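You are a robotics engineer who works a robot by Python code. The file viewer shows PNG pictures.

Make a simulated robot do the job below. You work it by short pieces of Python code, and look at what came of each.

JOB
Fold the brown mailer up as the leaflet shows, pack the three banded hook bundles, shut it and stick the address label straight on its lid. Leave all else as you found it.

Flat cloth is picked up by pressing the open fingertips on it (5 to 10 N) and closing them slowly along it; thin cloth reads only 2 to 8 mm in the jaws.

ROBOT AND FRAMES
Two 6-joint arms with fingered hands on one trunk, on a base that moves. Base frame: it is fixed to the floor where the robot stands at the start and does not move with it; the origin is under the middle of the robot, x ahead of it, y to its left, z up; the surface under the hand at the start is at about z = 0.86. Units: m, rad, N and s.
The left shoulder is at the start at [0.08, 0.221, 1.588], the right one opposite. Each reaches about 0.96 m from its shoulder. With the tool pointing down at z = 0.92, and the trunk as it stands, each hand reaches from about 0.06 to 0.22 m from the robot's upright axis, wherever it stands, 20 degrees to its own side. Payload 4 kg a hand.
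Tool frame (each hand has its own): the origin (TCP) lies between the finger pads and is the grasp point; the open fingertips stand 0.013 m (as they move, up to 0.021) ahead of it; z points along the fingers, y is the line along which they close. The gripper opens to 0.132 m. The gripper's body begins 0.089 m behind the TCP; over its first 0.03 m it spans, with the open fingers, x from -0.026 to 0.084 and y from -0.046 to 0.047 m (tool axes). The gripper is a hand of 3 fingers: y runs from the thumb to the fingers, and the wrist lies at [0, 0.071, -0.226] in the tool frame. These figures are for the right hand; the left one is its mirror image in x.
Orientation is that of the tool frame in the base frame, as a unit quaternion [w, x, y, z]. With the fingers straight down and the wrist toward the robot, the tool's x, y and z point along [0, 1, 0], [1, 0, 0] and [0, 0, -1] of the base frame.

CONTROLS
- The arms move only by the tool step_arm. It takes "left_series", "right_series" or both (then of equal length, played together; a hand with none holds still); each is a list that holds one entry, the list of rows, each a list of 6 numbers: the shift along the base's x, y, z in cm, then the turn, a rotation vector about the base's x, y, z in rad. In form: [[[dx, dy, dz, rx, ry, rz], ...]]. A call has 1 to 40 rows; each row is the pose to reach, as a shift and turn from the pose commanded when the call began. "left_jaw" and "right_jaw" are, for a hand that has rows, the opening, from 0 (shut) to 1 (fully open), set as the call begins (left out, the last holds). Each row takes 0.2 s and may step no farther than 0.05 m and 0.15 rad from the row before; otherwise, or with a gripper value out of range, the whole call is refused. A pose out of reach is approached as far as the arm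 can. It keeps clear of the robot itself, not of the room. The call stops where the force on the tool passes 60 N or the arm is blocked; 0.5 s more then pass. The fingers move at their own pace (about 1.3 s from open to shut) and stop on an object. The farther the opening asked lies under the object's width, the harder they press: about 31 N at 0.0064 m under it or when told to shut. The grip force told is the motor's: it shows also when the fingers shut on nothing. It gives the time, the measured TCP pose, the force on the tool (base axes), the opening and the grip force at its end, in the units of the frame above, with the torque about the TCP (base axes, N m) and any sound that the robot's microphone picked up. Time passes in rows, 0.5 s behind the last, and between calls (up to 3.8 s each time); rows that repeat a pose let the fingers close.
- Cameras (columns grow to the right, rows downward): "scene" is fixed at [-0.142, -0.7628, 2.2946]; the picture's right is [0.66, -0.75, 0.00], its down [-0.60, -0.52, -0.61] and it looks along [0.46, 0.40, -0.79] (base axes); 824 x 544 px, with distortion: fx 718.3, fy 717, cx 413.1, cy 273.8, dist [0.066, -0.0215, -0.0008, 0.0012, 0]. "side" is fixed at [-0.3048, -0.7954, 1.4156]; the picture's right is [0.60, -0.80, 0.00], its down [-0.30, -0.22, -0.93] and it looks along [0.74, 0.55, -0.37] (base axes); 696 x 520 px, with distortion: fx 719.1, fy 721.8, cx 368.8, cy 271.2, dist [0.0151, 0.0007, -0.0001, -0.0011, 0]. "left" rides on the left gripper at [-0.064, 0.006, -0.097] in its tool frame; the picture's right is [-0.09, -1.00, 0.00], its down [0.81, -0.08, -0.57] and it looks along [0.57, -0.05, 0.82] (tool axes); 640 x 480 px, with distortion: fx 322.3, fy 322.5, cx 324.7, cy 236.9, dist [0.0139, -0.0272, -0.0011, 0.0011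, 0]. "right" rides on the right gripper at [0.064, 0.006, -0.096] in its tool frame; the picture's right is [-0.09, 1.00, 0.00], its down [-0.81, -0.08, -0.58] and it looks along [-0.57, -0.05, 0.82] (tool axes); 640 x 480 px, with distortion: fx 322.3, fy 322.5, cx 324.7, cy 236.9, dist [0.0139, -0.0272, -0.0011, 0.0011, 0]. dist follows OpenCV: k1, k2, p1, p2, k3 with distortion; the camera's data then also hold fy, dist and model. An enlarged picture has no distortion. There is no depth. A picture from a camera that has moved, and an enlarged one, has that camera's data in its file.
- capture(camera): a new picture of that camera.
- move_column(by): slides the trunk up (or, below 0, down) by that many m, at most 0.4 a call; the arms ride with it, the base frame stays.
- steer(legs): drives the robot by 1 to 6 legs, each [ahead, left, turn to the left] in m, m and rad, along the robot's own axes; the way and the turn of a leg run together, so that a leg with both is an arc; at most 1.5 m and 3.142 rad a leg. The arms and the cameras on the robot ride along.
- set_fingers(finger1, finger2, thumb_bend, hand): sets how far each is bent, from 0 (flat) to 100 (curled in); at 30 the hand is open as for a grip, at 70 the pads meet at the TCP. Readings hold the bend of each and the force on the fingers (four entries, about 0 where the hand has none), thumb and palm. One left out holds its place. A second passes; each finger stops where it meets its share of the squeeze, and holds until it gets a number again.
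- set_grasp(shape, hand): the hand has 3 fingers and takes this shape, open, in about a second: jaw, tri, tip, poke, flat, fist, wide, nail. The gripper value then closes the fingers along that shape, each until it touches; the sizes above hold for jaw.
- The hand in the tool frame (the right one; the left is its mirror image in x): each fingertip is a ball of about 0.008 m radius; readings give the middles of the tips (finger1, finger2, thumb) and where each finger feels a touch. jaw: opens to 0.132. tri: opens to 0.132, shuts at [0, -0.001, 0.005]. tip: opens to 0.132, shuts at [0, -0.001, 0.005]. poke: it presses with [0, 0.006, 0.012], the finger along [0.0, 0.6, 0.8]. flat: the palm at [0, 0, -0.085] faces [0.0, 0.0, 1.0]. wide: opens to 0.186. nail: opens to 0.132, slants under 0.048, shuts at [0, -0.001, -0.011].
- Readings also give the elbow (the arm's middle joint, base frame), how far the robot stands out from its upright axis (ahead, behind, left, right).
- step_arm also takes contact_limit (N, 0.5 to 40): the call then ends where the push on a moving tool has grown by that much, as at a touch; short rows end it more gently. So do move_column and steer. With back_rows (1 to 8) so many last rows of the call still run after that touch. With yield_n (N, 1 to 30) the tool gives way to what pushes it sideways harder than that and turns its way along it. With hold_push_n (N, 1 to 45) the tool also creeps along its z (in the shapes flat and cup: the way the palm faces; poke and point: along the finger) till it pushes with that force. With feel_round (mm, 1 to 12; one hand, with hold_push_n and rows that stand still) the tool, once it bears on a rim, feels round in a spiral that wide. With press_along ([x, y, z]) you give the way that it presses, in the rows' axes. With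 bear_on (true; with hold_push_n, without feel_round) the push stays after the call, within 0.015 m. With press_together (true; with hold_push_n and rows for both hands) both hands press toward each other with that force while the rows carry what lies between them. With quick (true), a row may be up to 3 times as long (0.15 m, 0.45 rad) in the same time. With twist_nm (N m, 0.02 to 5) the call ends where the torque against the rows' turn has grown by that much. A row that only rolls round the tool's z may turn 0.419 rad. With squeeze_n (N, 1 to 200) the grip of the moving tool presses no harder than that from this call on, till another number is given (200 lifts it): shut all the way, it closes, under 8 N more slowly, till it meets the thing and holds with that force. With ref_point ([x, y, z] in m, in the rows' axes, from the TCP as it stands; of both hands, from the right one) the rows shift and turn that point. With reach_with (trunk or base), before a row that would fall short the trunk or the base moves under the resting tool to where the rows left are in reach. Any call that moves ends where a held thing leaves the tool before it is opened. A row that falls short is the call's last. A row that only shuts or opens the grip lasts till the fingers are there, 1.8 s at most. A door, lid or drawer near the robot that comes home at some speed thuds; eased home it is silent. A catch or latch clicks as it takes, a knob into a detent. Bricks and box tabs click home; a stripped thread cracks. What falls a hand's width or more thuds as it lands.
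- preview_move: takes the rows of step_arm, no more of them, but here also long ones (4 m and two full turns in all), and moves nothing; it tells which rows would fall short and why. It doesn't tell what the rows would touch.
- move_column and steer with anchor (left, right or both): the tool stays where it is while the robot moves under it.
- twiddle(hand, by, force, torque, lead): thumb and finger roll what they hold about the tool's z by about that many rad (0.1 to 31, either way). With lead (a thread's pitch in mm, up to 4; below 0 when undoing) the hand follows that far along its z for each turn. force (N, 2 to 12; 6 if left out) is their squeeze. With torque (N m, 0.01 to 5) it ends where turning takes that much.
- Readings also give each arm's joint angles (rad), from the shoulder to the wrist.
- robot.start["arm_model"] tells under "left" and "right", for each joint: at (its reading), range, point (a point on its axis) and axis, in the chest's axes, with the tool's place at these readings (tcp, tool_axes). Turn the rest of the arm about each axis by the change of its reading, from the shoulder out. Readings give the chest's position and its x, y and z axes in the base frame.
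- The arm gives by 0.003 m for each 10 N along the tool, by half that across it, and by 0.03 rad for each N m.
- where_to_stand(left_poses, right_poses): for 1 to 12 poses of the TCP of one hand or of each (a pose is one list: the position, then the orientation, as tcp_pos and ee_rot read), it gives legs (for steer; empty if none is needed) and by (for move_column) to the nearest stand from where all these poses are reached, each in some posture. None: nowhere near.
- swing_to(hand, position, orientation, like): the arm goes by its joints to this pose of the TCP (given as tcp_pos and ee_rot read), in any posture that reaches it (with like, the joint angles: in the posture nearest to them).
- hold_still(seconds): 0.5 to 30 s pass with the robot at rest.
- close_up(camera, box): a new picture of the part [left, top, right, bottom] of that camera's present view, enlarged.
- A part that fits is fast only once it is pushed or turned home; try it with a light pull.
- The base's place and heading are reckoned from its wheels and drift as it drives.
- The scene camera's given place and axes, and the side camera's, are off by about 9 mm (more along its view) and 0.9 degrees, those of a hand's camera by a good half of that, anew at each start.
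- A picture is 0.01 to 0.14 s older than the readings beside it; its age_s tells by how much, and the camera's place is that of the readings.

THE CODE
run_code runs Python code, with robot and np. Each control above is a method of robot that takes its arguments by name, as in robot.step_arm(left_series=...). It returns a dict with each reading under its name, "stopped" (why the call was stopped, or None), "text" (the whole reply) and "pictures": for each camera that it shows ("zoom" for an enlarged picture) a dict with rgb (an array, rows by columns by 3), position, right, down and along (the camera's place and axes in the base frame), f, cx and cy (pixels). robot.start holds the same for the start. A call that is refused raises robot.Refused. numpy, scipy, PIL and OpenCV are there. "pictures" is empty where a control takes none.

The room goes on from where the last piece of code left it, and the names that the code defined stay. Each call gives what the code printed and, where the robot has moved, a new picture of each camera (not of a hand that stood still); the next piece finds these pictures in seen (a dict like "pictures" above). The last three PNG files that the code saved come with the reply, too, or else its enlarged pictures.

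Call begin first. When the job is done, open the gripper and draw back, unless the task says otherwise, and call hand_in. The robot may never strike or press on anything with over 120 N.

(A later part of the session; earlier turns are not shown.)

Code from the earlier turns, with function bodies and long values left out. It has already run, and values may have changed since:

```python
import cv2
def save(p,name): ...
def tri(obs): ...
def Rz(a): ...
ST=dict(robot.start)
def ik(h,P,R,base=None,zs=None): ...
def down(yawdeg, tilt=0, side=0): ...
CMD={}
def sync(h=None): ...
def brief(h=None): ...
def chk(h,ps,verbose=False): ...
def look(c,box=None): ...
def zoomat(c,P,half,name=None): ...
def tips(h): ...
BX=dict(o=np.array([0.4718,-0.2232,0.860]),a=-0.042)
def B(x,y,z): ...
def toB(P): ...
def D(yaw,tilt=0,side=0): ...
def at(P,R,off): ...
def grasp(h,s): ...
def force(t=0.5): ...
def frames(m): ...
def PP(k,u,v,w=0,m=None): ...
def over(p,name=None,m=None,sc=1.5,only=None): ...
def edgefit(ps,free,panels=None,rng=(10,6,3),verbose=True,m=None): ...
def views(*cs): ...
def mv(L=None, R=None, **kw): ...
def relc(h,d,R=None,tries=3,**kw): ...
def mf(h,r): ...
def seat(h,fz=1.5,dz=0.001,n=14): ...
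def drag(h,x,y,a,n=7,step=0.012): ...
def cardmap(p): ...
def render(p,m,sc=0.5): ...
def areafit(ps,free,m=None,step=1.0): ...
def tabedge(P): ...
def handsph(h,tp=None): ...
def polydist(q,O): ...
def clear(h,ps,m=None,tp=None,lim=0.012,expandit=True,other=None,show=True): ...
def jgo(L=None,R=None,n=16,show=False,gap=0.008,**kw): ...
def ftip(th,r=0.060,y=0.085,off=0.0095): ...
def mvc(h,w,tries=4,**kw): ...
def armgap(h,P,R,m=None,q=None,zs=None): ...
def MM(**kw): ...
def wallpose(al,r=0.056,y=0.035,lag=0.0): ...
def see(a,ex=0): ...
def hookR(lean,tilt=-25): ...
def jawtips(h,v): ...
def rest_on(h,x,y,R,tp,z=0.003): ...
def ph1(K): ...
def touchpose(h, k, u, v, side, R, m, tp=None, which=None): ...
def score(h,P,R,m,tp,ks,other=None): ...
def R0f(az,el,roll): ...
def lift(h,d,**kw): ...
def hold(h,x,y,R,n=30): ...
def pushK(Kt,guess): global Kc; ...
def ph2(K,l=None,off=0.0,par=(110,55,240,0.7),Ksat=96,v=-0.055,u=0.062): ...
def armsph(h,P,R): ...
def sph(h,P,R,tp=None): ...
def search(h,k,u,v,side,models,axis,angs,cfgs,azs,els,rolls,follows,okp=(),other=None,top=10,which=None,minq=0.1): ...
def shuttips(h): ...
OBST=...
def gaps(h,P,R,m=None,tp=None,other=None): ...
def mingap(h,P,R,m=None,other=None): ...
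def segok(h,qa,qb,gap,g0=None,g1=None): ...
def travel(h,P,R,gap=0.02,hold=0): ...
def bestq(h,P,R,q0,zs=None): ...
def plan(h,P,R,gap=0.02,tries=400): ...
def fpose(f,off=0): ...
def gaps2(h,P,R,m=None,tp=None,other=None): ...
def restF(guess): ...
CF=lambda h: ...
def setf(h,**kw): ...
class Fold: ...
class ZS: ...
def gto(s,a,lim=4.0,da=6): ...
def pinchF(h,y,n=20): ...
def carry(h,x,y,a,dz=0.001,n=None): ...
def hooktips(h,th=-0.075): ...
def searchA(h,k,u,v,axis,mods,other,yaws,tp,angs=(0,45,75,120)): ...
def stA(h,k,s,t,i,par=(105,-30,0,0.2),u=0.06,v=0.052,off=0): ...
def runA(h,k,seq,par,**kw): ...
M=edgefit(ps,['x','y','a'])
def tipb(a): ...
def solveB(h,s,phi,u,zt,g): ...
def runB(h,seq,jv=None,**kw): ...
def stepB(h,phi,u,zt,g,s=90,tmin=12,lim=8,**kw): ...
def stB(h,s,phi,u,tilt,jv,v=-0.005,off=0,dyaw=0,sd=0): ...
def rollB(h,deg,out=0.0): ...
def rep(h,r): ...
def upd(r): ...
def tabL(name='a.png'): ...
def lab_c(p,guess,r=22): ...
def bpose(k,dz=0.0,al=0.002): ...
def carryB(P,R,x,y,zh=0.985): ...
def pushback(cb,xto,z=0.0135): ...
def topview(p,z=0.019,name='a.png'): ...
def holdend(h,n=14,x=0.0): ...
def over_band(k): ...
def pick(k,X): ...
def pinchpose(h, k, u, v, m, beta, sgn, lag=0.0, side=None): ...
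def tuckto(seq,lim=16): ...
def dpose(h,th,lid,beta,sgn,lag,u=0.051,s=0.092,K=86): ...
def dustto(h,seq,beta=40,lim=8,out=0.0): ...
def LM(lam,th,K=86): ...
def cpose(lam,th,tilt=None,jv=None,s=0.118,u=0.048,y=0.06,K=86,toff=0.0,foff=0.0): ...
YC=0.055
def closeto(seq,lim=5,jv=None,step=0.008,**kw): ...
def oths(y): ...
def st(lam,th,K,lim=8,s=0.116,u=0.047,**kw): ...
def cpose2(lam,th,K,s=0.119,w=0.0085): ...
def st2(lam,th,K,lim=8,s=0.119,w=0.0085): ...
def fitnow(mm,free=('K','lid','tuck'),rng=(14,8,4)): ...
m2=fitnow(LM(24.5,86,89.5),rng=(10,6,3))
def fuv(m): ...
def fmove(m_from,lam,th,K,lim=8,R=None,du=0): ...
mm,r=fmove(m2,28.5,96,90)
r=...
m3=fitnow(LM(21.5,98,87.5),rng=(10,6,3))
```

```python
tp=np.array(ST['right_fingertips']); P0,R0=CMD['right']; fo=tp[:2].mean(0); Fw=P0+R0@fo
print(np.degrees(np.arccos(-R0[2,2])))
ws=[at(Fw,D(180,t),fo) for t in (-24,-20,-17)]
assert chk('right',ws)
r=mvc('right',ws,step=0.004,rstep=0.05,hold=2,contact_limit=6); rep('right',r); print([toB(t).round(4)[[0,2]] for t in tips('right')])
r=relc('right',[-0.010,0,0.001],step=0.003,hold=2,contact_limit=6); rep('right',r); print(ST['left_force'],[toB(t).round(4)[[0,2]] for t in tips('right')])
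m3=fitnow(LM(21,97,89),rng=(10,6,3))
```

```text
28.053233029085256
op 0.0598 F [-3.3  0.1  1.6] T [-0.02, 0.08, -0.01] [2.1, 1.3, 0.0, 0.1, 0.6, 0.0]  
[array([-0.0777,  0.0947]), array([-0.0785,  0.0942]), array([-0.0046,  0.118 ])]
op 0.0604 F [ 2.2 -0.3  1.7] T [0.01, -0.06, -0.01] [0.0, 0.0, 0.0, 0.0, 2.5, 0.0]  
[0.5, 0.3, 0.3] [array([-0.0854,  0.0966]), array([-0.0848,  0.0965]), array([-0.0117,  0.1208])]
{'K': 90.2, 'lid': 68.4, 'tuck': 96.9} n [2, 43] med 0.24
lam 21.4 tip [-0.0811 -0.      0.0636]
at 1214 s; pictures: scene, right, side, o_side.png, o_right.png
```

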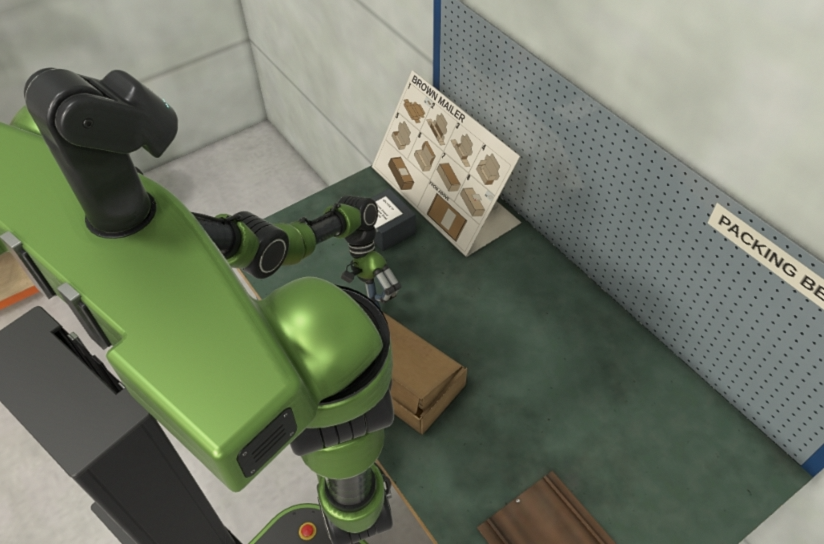

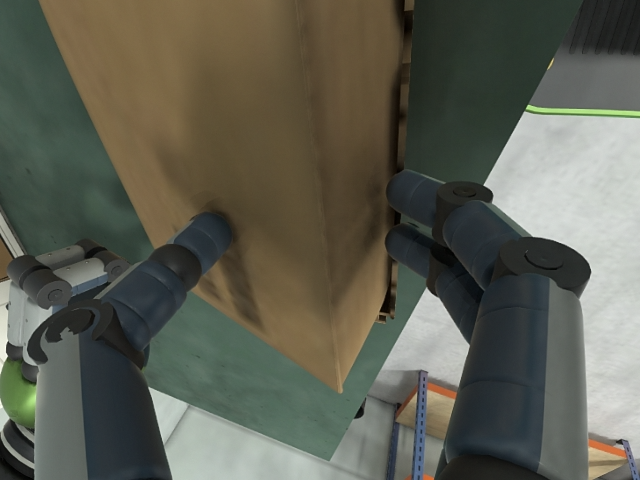

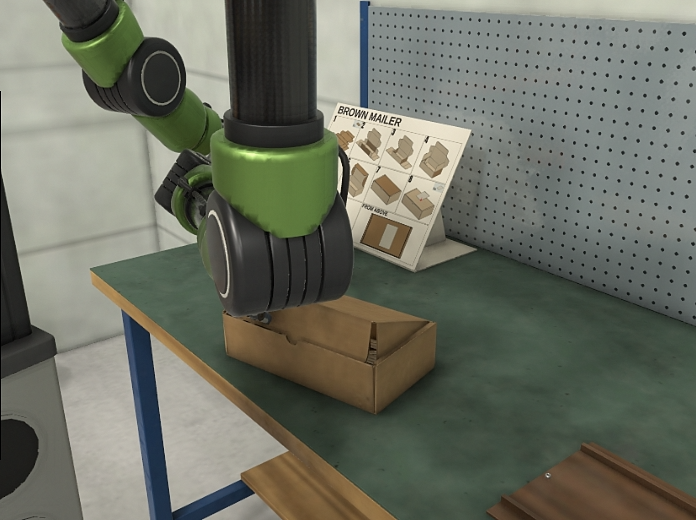

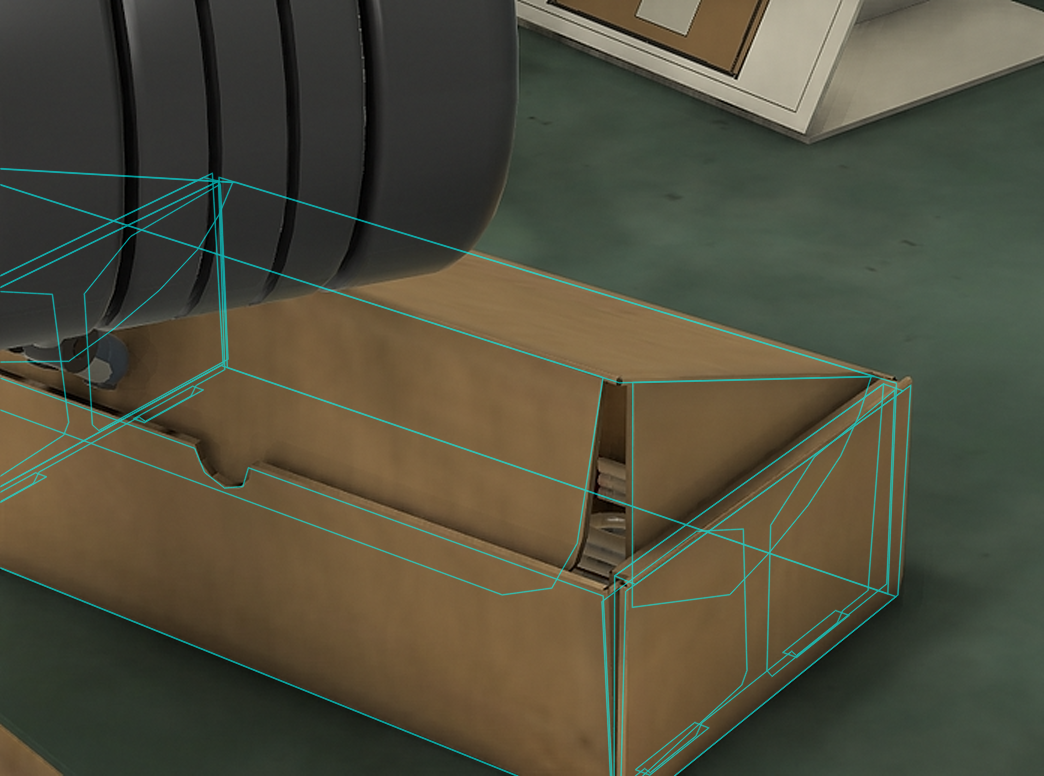

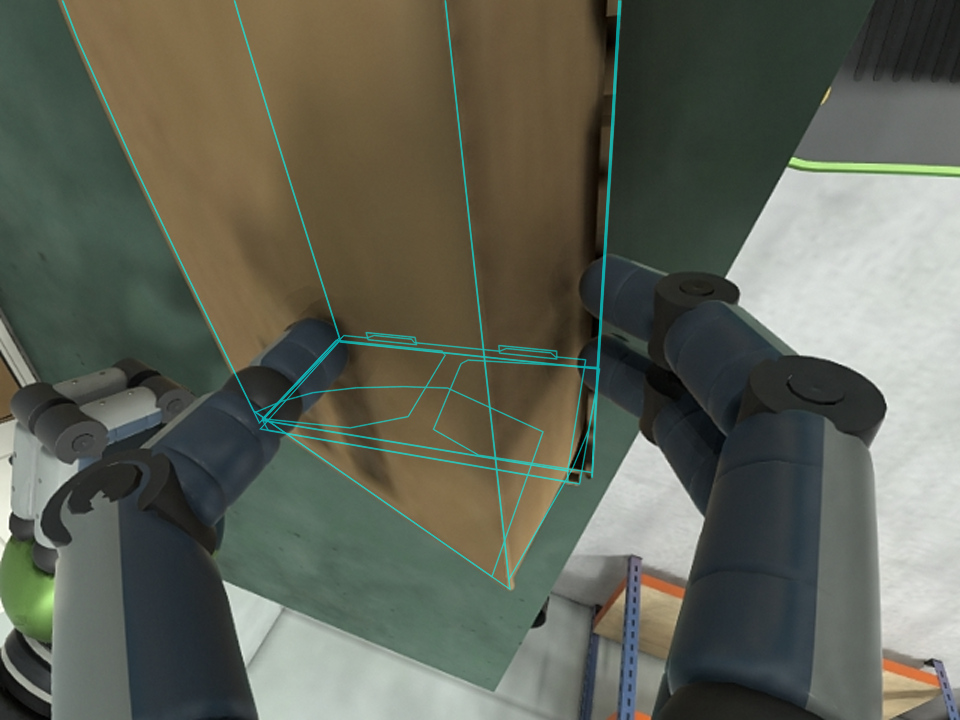

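```python
tp=np.array(ST['right_fingertips']); P0,R0=CMD['right']; Tw=P0+R0@tp[2]
ws=[at(Tw+Rz(BX['a'])@np.array([-0.001*i,0,0.0003*i]),D(180,t),tp[2]) for i,t in enumerate((-10,-3,4,10),1)]
assert chk('right',ws)
r=mvc('right',ws,step=0.008,rstep=0.08,hold=1,contact_limit=6); rep('right',r); print([toB(t).round(4)[[0,2]] for t in tips('right')])
q=np.linalg.inv(frames(LM(21,97,90))['lid'])@np.r_[tips('right')[2],1]; print(q); s0=q[0]
for lam in (16,12,8):
    r=mvc('right',[at(PP('lid',s0,YC,-0.009,LM(lam,95,89.5)),D(180,10),tp[2])],step=0.004,hold=2,contact_limit=8); rep('right',r); print(lam,ST['left_force'],[toB(t).round(4)[[0,2]] for t in tips('right')])
    if r['stopped'] and 'left the tool' not in r['stopped']: break
m3=fitnow(LM(lam,95,89.5),free=('K','lid'),rng=(10,6,3))
```

```text
op 0.0578 F [1.8 0.5 2.8] T [0.03, -0.12, -0.01] [0.1, 0.1, 0.0, 0.0, 2.8, 0.0]  
[array([-0.0936,  0.133 ]), array([-0.0931,  0.1326]), array([-0.0194,  0.1207])]
[ 0.1052  0.0552 -0.0069  1.    ]
op 0.0595 F [1.1 0.  3.5] T [0.04, -0.18, -0.01] [0.1, 0.1, 0.0, 0.0, 3.8, 0.1]  
16 [0.0, 0.4, 0.5] [array([-0.096,  0.128]), array([-0.0955,  0.1276]), array([-0.0196,  0.1159])]
op 0.0594 F [1.9 0.5 3.1] T [0.01, -0.19, 0.02] [0.0, 0.0, 0.0, 0.0, 3.4, 0.0]  
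12 [0.8, 0.8, 0.5] [array([-0.0986,  0.1207]), array([-0.0981,  0.1203]), array([-0.0222,  0.1086])]
op 0.0583 F [1.6 0.2 2.7] T [0.02, -0.13, 0.05] [0.1, 0.0, 0.1, 0.1, 2.8, 0.0]  
8 [-0.6, -0.7, -0.5] [array([-0.1006,  0.1131]), array([-0.1001,  0.1127]), array([-0.0263,  0.1014])]
{'K': 90.6, 'lid': 81.4} n [7, 38] med 0.31
lam 8.0 tip [-0.0766 -0.      0.0274]
at 1219 s; pictures: scene, right, side, o_side.png, o_right.png
```

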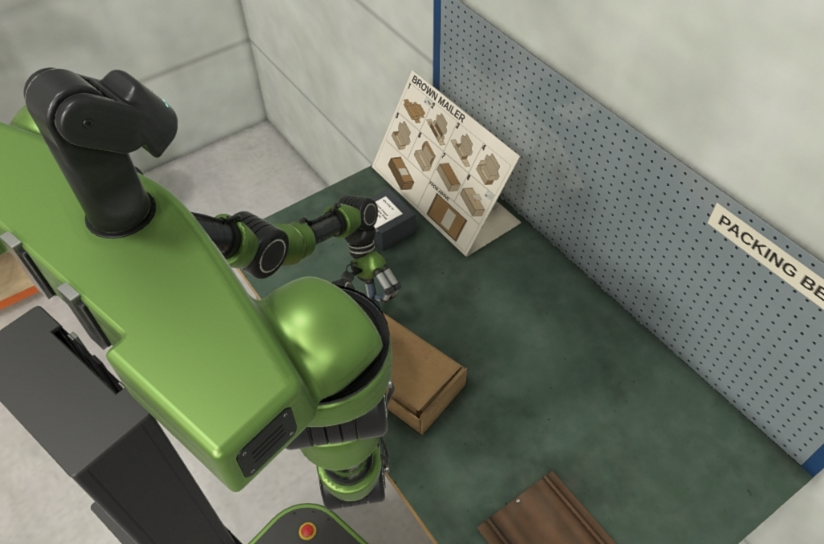

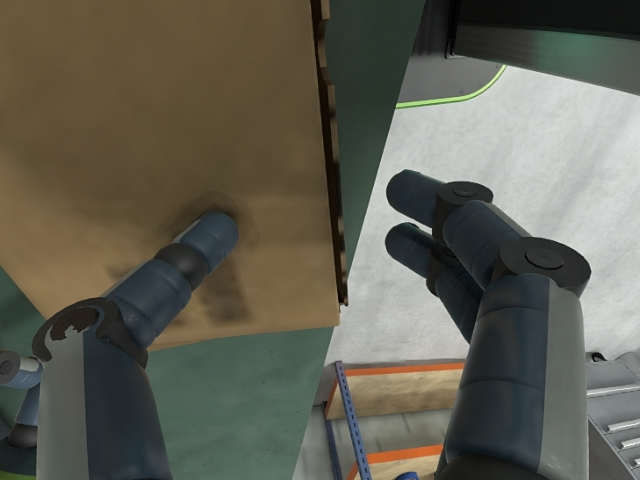

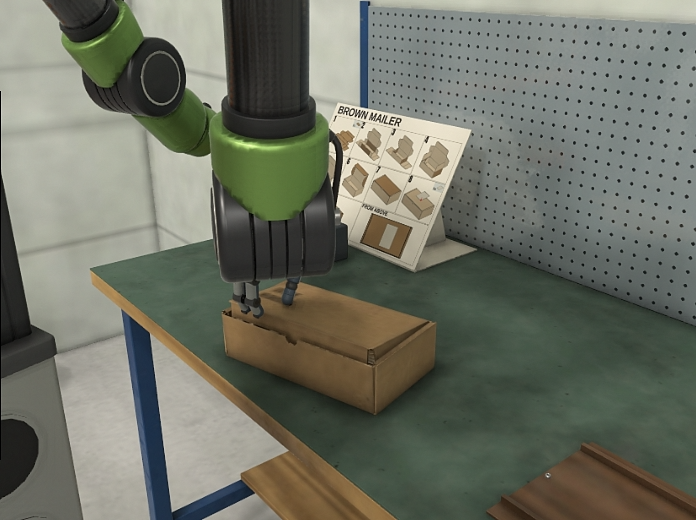

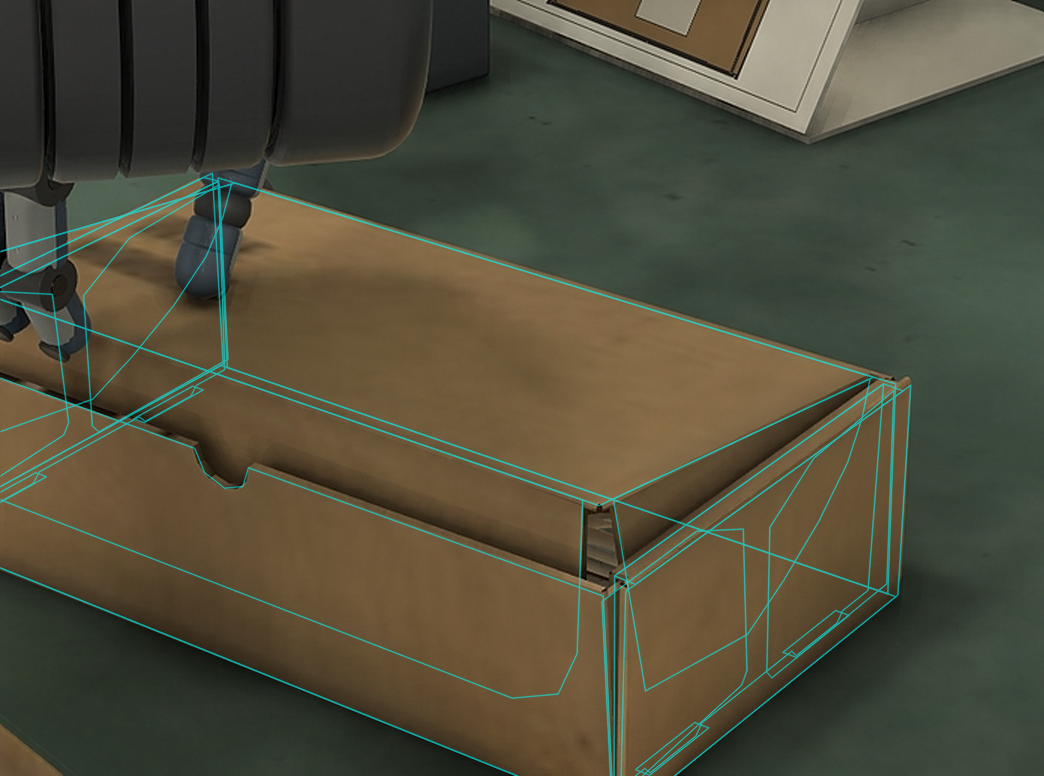

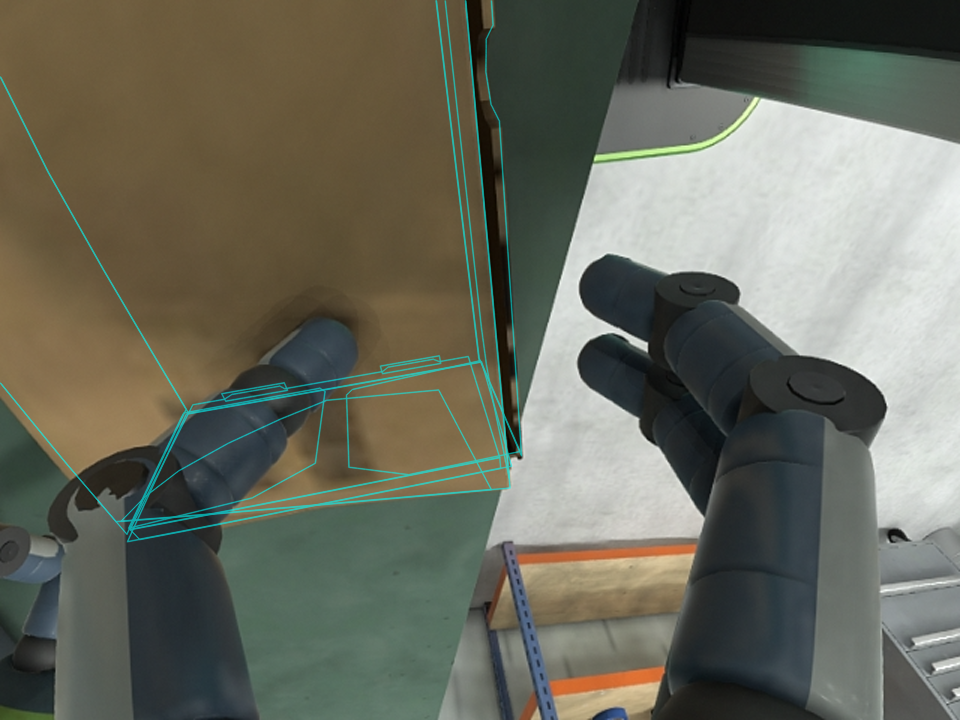

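```python
for lam in (4,1,-1,-2.5,-4):
    r=mvc('right',[at(PP('lid',s0,YC,-0.009,LM(lam,95,89.5)),D(180,10),tp[2])],step=0.003,hold=2,contact_limit=6); rep('right',r); print(lam,ST['left_force'],[toB(t).round(4)[[0,2]] for t in tips('right')])
    if (r['stopped'] and 'left the tool' not in r['stopped']) or mf('right',r)[2]>8: break
z=zoomat('side',B(0,-0.0,0.05),0.2,'z1.png')
```

```text
op 0.0587 F [ 0.1 -0.4  1.9] T [-0.01, -0.06, -0.01] [0.0, 0.1, 0.0, 0.0, 2.1, 0.0]  
4 [0.5, 0.5, -0.7] [array([-0.1028,  0.1067]), array([-0.1023,  0.1063]), array([-0.0285,  0.095 ])]
op 0.0595 F [-0.2 -0.2  1.9] T [0.02, -0.09, -0.02] [0.0, 0.0, 0.0, 0.0, 1.8, 0.0]  
1 [0.1, 0.6, 0.2] [array([-0.1042,  0.1013]), array([-0.1036,  0.1009]), array([-0.0286,  0.0887])]
op 0.0591 F [-0.   1.1  1.7] T [0.08, -0.09, 0.02] [0.1, 0.0, 0.0, 0.0, 2.2, 0.1]  
-1 [-0.1, -0.2, -0.5] [array([-0.1035,  0.0978]), array([-0.103 ,  0.0974]), array([-0.028 ,  0.0852])]
op 0.0583 F [ 1.3 -1.   7.4] T [-0.02, -0.1, -0.02] [0.1, 0.0, 0.0, 0.0, 2.1, 0.0] stopped in row 3 (right hand): the force on the tool changed 
-2.5 [-0.3, -0.4, 0.0] [array([-0.1024,  0.0973]), array([-0.1018,  0.0968]), array([-0.0279,  0.0851])]
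at 1224 s; pictures: scene, right, side, z1.png
```

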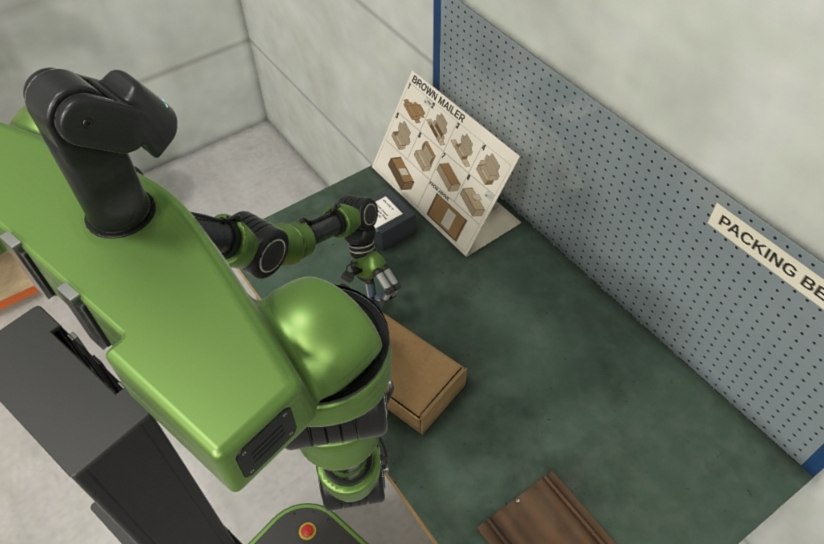

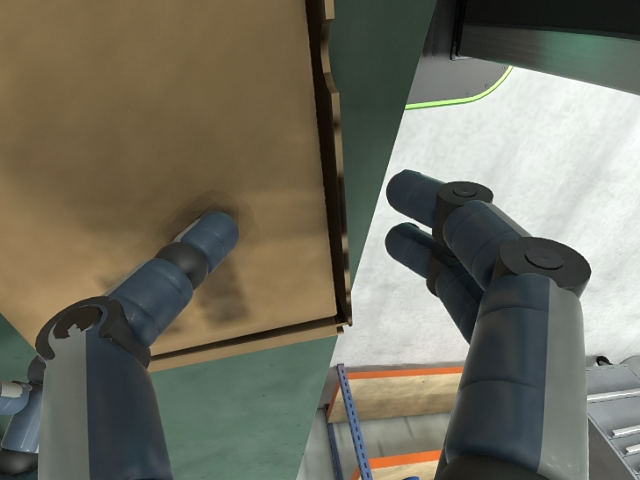

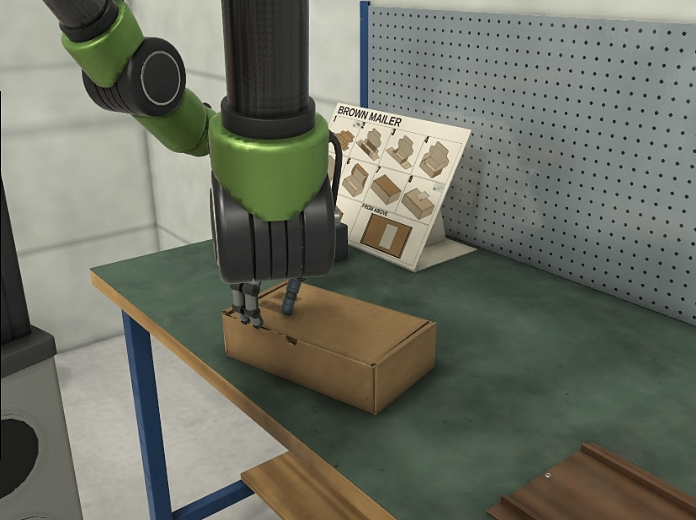

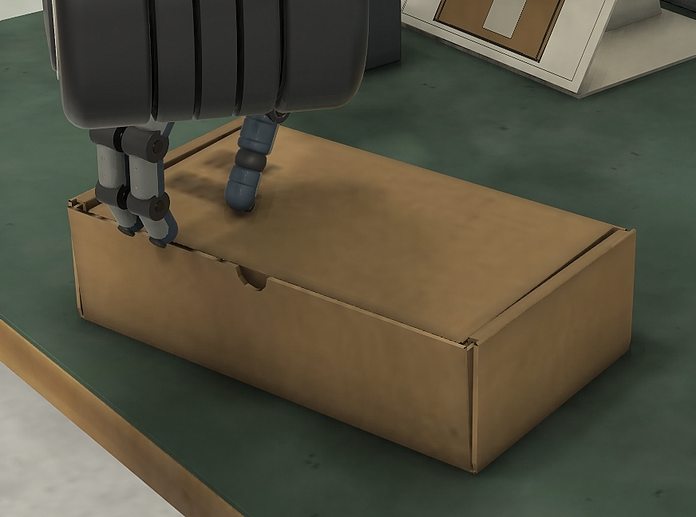

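```python
print(r['text'][:600])
f=force(1.0); print(f,ST['right_finger forces'])
for dz in (0.002,0.002,0.003,0.005):
    r=relc('right',[0,0,dz],step=0.002,hold=3); rep('right',r); print(toB(tips('right')[2]).round(4))
z=zoomat('side',B(0,-0.0,0.05),0.2,'z1.png')
```

```text
time: 1223.6
left_tcp_pos: [0.5391, -0.083, 0.9434]
left_ee_rot: [0.504, 0.852, 0.041, -0.136]
left_force: [-0.3, -0.4, 0.0]
left_mean force: [0.08, 0.53, -0.2]
left_ft_torque: [0.02, -0.01, -0.01]
left_opening: 0.059
left_grip_force: 0.1
left_shape: fingers
left_bend: [100.0, 100.0, 31.0]
left_finger forces: [0.0, 0.0, 0.1, 0.0, 0.0, 0.0]
left_fingertips: [[-0.0115, -0.0211, -0.044], [0.0119, -0.0208, -0.0438], [-0.0007, -0.0776, 0.0017]]
left_joint angles: [0.108, 0.532, 0.0, 0.609, 0.326, -1.484, -1.78]
left_elbow: [0.3021, 0.0447, 1.2863]
right_tcp_pos: [0.3733, -0.1133, 0.9562]
right_ee_r
{'left': array([ 0.08, -0.26,  0.1 ]), 'right': array([-0.54,  0.05,  2.06])} [0.0, 0.1, 0.0, 0.1, 2.0, 0.0]
op 0.059 F [ 0.4  0.  -0.1] T [0.01, 0.03, -0.02] [0.1, 0.1, 0.0, 0.0, 0.1, 0.0]  
[-0.0269  0.0558  0.0867]
op 0.0591 F [-0. -0.  0.] T [0.0, 0.01, -0.01] [0.0, 0.0, 0.0, 0.1, 0.0, 0.0]  
[-0.0277  0.0562  0.0887]
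op 0.0591 F [-0.4  0.2  0. ] T [-0.01, 0.03, 0.0] [0.0, 0.1, 0.1, 0.0, 0.0, 0.1]  
[-0.0272  0.0554  0.0914]
op 0.0591 F [-0.  -0.2  0. ] T [0.01, -0.01, 0.0] [0.1, 0.1, 0.1, 0.0, 0.0, 0.0]  
[-0.0268  0.0548  0.0982]
at 1229 s; pictures: scene, right, side, z1.png
```

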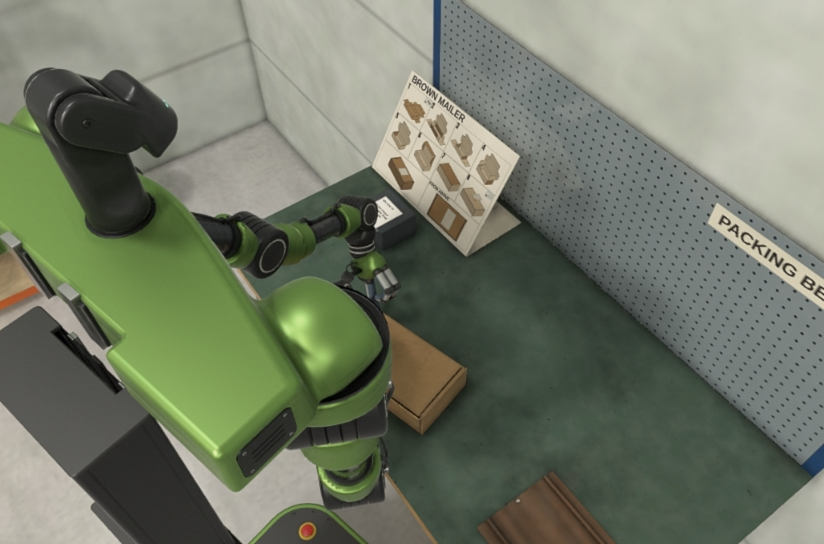

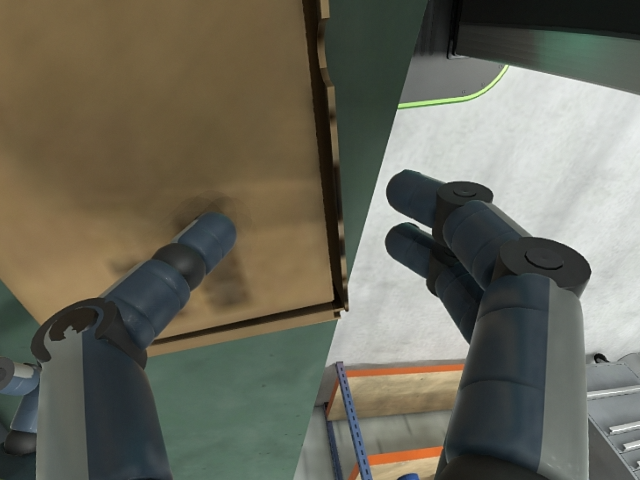

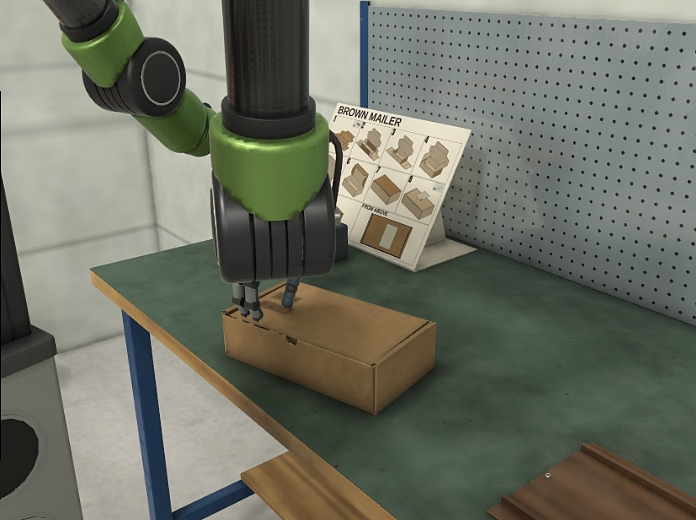

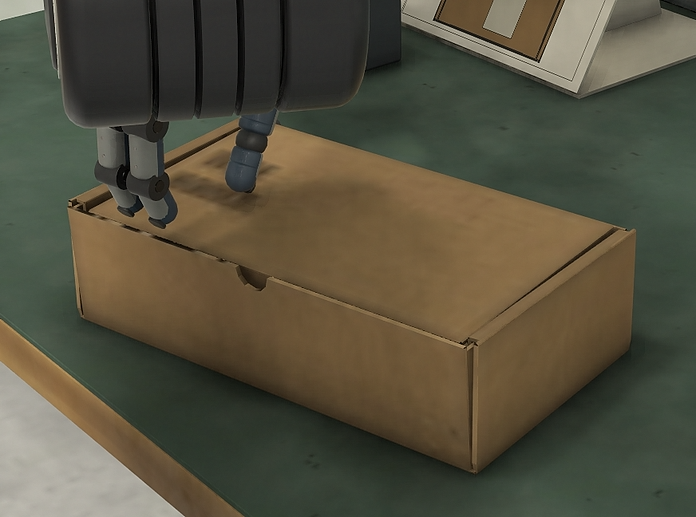

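```python
M.update(K=89.5,lid=90.5,tuck=90,dL=89,dR=89)
r=relc('right',[0,0,0.10],step=0.03); rep('right',r)
r=relc('left',[0.02,0.0,0.005],step=0.008); rep('left',r)
r=relc('left',[0.0,0.01,0.16],step=0.03); rep('left',r)
print(OBST)
print(brief() if callable(brief) else '')
z=zoomat('side',B(0,-0.0,0.05),0.2,'z1.png')
```

```text
op 0.0591 F [ 0.4 -0.6  0.2] T [0.0, 0.02, 0.02] [0.1, 0.1, 0.1, 0.1, 0.1, 0.0]  
op 0.059 F [-0.5  0.7 -1.2] T [-0.01, 0.02, 0.01] [0.0, 0.0, 0.0, 0.0, 0.0, 0.0]  
op 0.059 F [-0.6  0.5 -0.1] T [-0.02, -0.01, 0.01] [0.0, 0.0, 0.0, 0.0, 0.0, 0.1]  
{'tray': ((0.345, -0.66), (0.15, 0.13), 0.893), 'disp': ((0.75, 0.13), (0.08, 0.06), 0.94), 'leaf': ((0.93, 0.09), (0.075, 0.2), 1.22), 'peg': ((1.14, -0.25), (0.15, 0.8), 1.8)}
L p [ 0.559  -0.0733  1.1057] z [-0.19 -0.87 -0.46] y [ 0.21 -0.49  0.85] F [-0.6, 0.5, -0.1] op 0.059 fing [0.0, 0.0, 0.0, 0.0, 0.0, 0.1]
R p [ 0.3715 -0.1127  1.0656] z [-0.17 -0.01 -0.99] y [-0.99 -0.03  0.17] F [-0.3, 0.6, -0.3] op 0.0591 fing [0.1, 0.1, 0.0, 0.0, 0.0, 0.0]
None
at 1235 s; pictures: scene, right, left, side, z1.png
```

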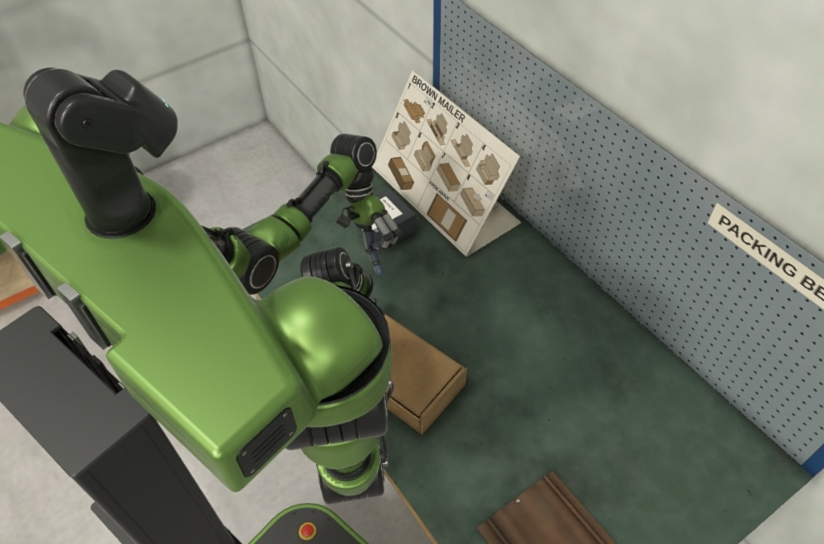

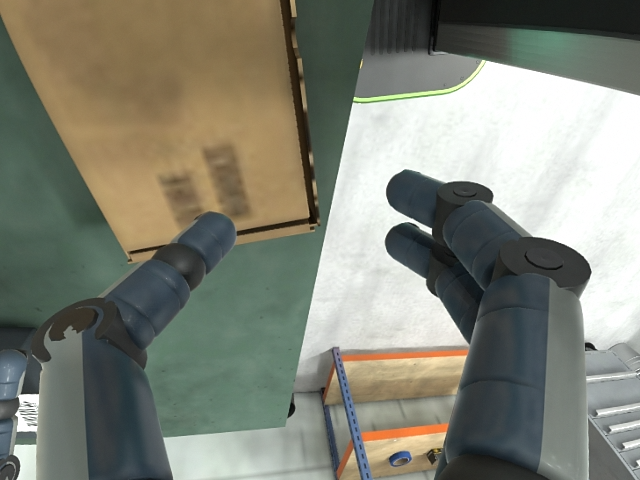

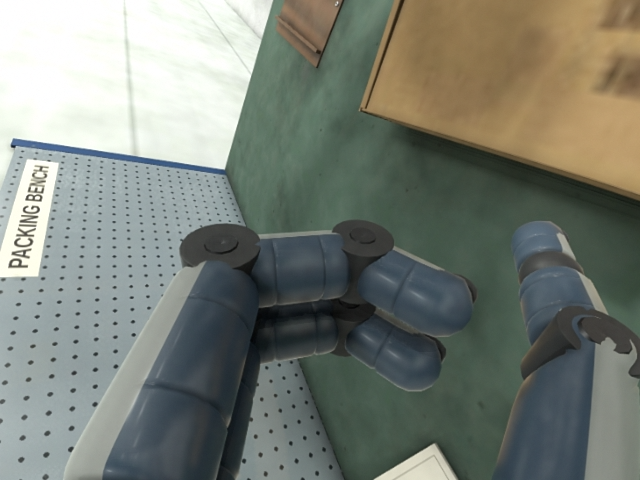

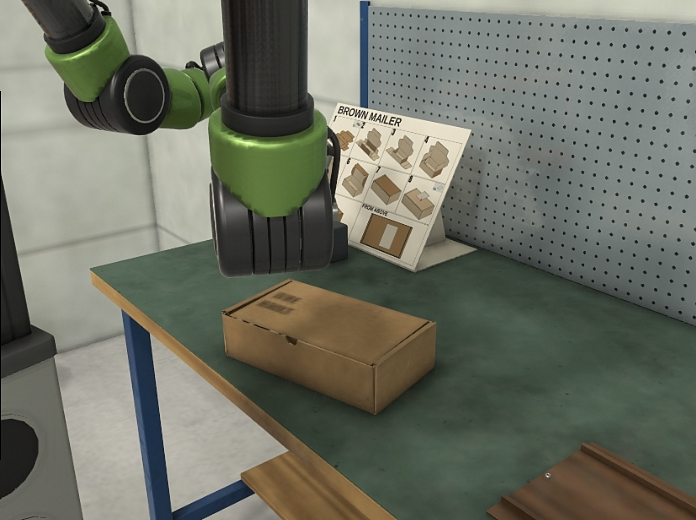

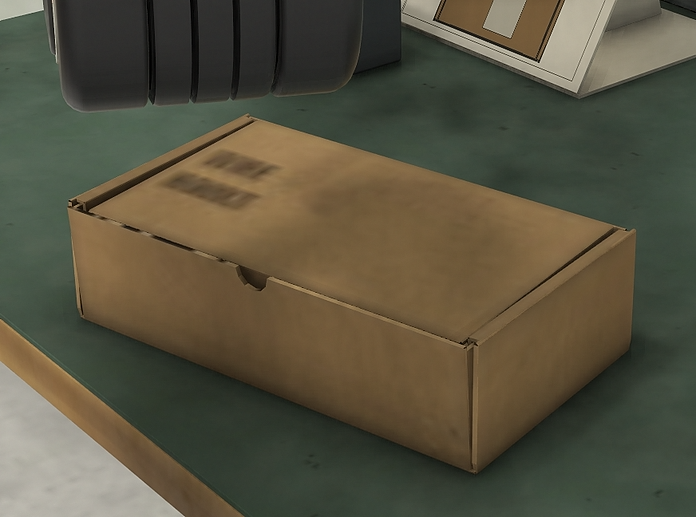

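```python
grasp('left','jaw'); sync('left'); sync('right')
Rr=down(150,10); print(ik('right',np.array([0.40,-0.50,1.15]),Rr))
for roll in (90,-90):
    Rl=R0f(0,32,roll); print(roll,Rl[:,0].round(2),[(round(m,2),q.round(2)) for m,q in ik('left',np.array([0.68,0.13,1.10]),Rl)])
Rl=R0f(0,32,-90) if R0f(0,32,-90)[2,0]<0 else R0f(0,32,90)
travel('right',np.array([0.40,-0.50,1.15]),Rr)
travel('left',np.array([0.68,0.13,1.10]),Rl)
force(0.5)
pA=look('left'); save(pA,'a.png')
zs=zoomat('side',[0.73,0.13,0.92],0.12,'z1.png'); zc=zoomat('scene',[0.73,0.13,0.92],0.12,'z2.png')
```

```text
[(0.10788818094902553, array([ 0.2112, -0.0966,  2.3072, -0.1533, -1.706 , -2.8941])), (-0.12595203971737812, array([ 0.2112, -0.0966,  2.3072,  2.9883,  1.706 ,  0.2475]))]
90 [0.53 0.   0.85] [(0.94, array([ 0.1 ,  0.06,  1.63, -0.87, -0.86, -0.97])), (0.59, array([0.1 , 0.06, 1.63, 2.27, 0.86, 2.17]))]
-90 [-0.53  0.   -0.85] [(0.73, array([ 0.42,  0.16,  1.51,  1.1 , -1.27,  0.63])), (0.49, array([ 0.42,  0.16,  1.51, -2.04,  1.27, -2.51]))]
at 1247 s; pictures: scene, right, left, side, a.png, z1.png, z2.png
```

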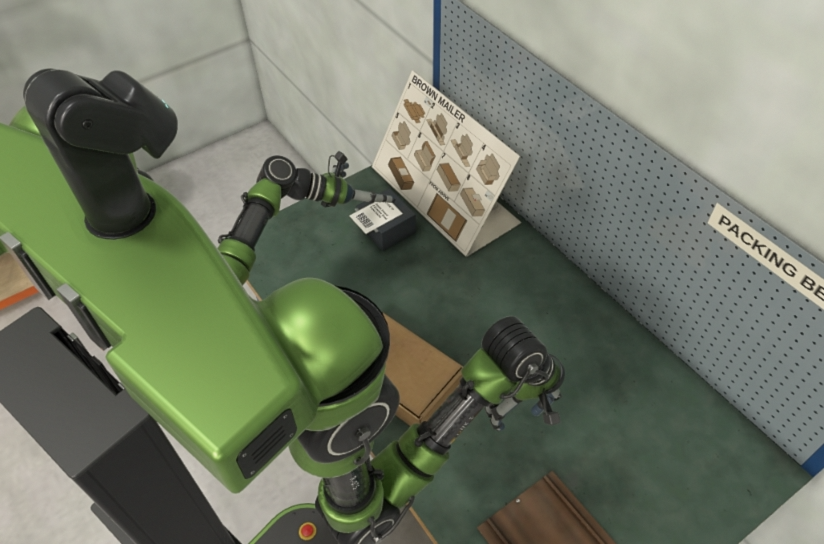

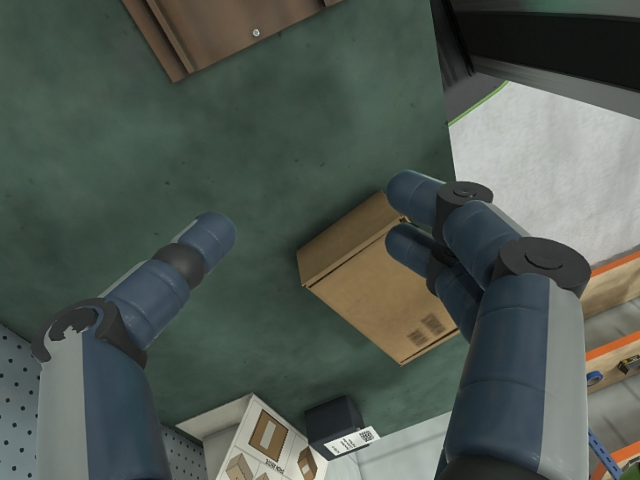

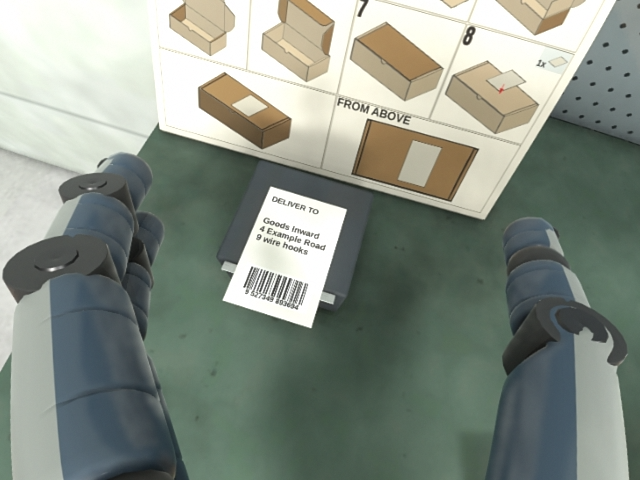

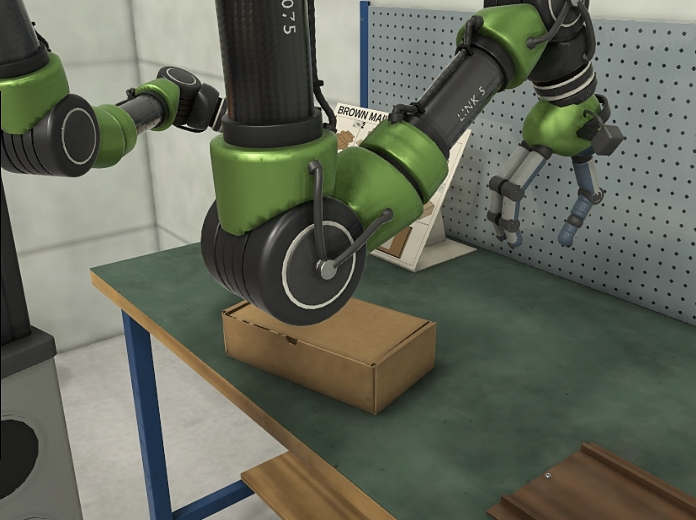

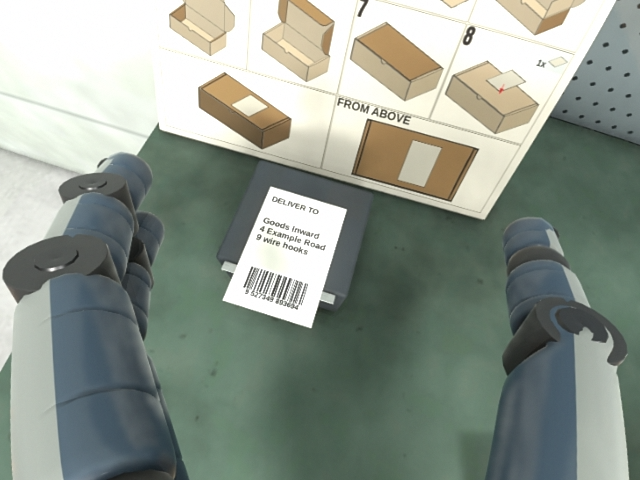

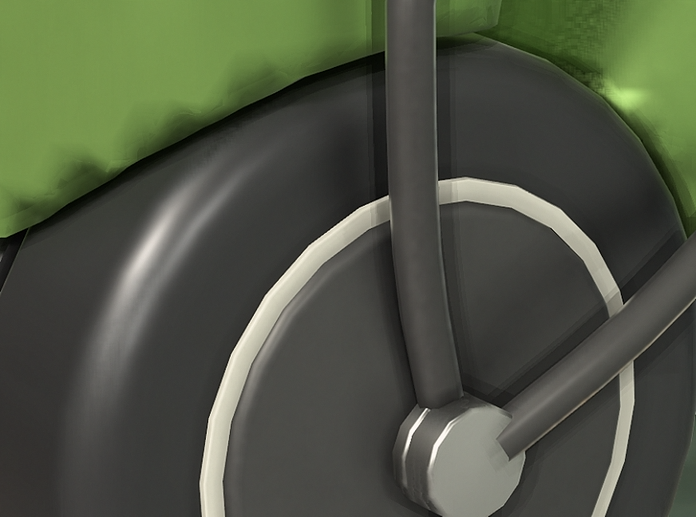

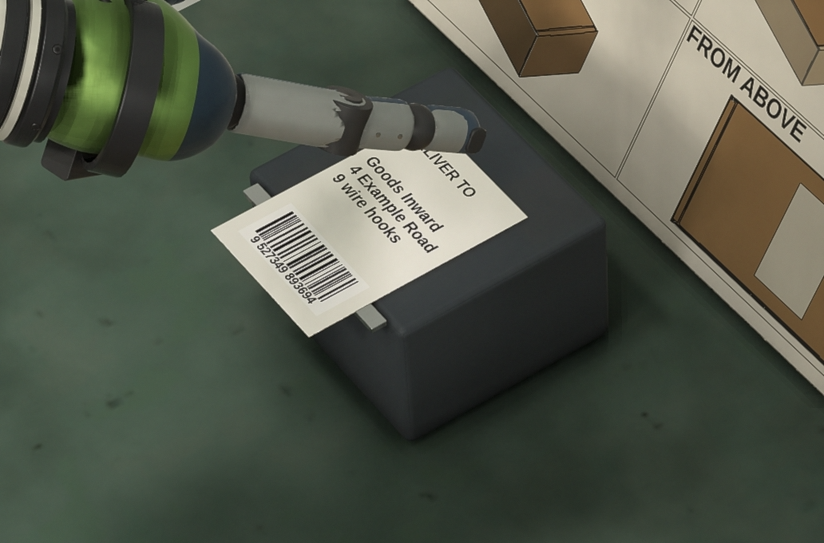

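```python
zA=look('left',[185,165,425,345]); save(zA,'z1.png')
zL=look('left',[330,90,490,210]); save(zL,'z2.png')
z8=look('left',[430,20,590,140]); save(z8,'z3.png'); zcA=zc
```

```text
at 1247 s; pictures: z1.png, z2.png, z3.png
```

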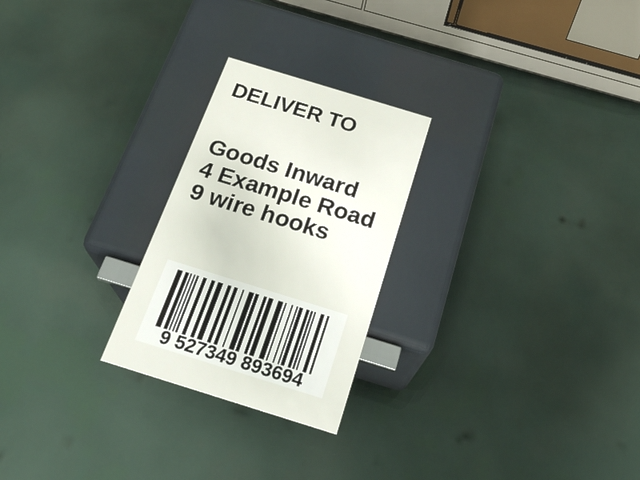

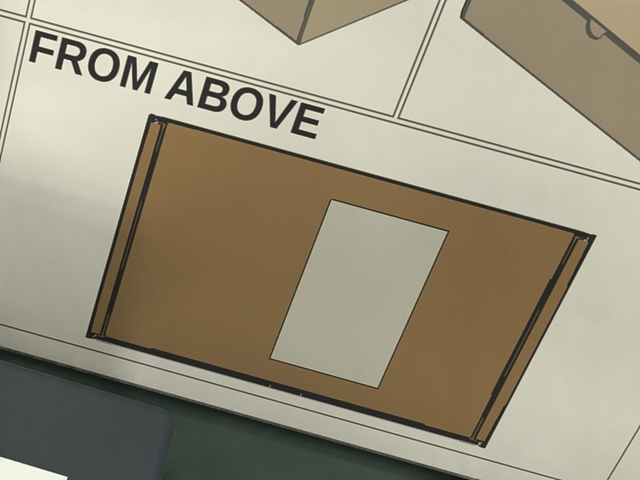

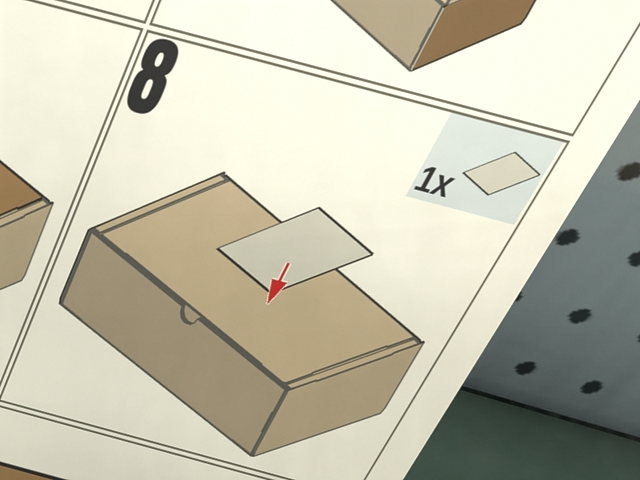

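```python
Hh=cv2.getPerspectiveTransform(np.float32([[150,114],[596,236],[485,447],[86,336]]),np.float32([[0.078,0.143],[0.078,-0.143],[-0.078,-0.143],[-0.078,0.143]]))
q=cv2.perspectiveTransform(np.float32([[[331,199],[449,231],[379,388],[271,358],[270,386],[301,395]]]),Hh)[0]; print(q.round(4),q[:4].mean(0))
def corners(p,uv0,win=6):
    g=cv2.cvtColor(np.asarray(p['rgb']).astype(np.uint8),cv2.COLOR_RGB2GRAY)
    return cv2.cornerSubPix(g,np.float32(uv0).reshape(-1,1,2).copy(),(win,win),(-1,-1),(3,40,0.01)).reshape(-1,2)
cA=corners(zA,[[228,57],[432,118],[337,435],[100,360]]); print(cA)
cS=corners(zcA,[[527,216],[309,337],[210,230]]); print(cS)
for a,b in zip(cA[1:],cS): print(tri([(zA,a),(zcA,b)]))
Rl2=R0f(-13.5,15,0)
print([(round(m,2),q.round(2)) for m,q in ik('left',np.array([0.62,0.14,1.02]),Rl2)])
```

```text
[[ 0.057   0.0183]
 [ 0.0572 -0.0583]
 [-0.057  -0.059 ]
 [-0.057   0.0173]
 [-0.0771  0.0109]
 [-0.0774 -0.0114]] [ 0.0001 -0.0204]
[[228.2853  56.4793]
 [431.3873 117.8608]
 [335.9075 434.3447]
 [ 99.592  359.794 ]]
[[527.4608 216.6008]
 [308.5605 337.0638]
 [209.9715 230.0092]]
(array([0.7762, 0.1037, 0.9344]), [0.0005139782669255681, 0.000513978266925188])
(array([0.6649, 0.1293, 0.9344]), [0.0006639685508333765, 0.0006639685508336614])
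(array([0.682 , 0.2035, 0.9351]), [0.0005926671530771936, 0.0005926671530770782])
[(0.97, array([ 0.46,  0.01,  1.48,  0.44, -1.04, -0.82])), (0.16, array([ 0.46,  0.01,  1.48, -2.71,  1.04,  2.32]))]
at 1247 s; pictures: none, as the robot has not moved
```

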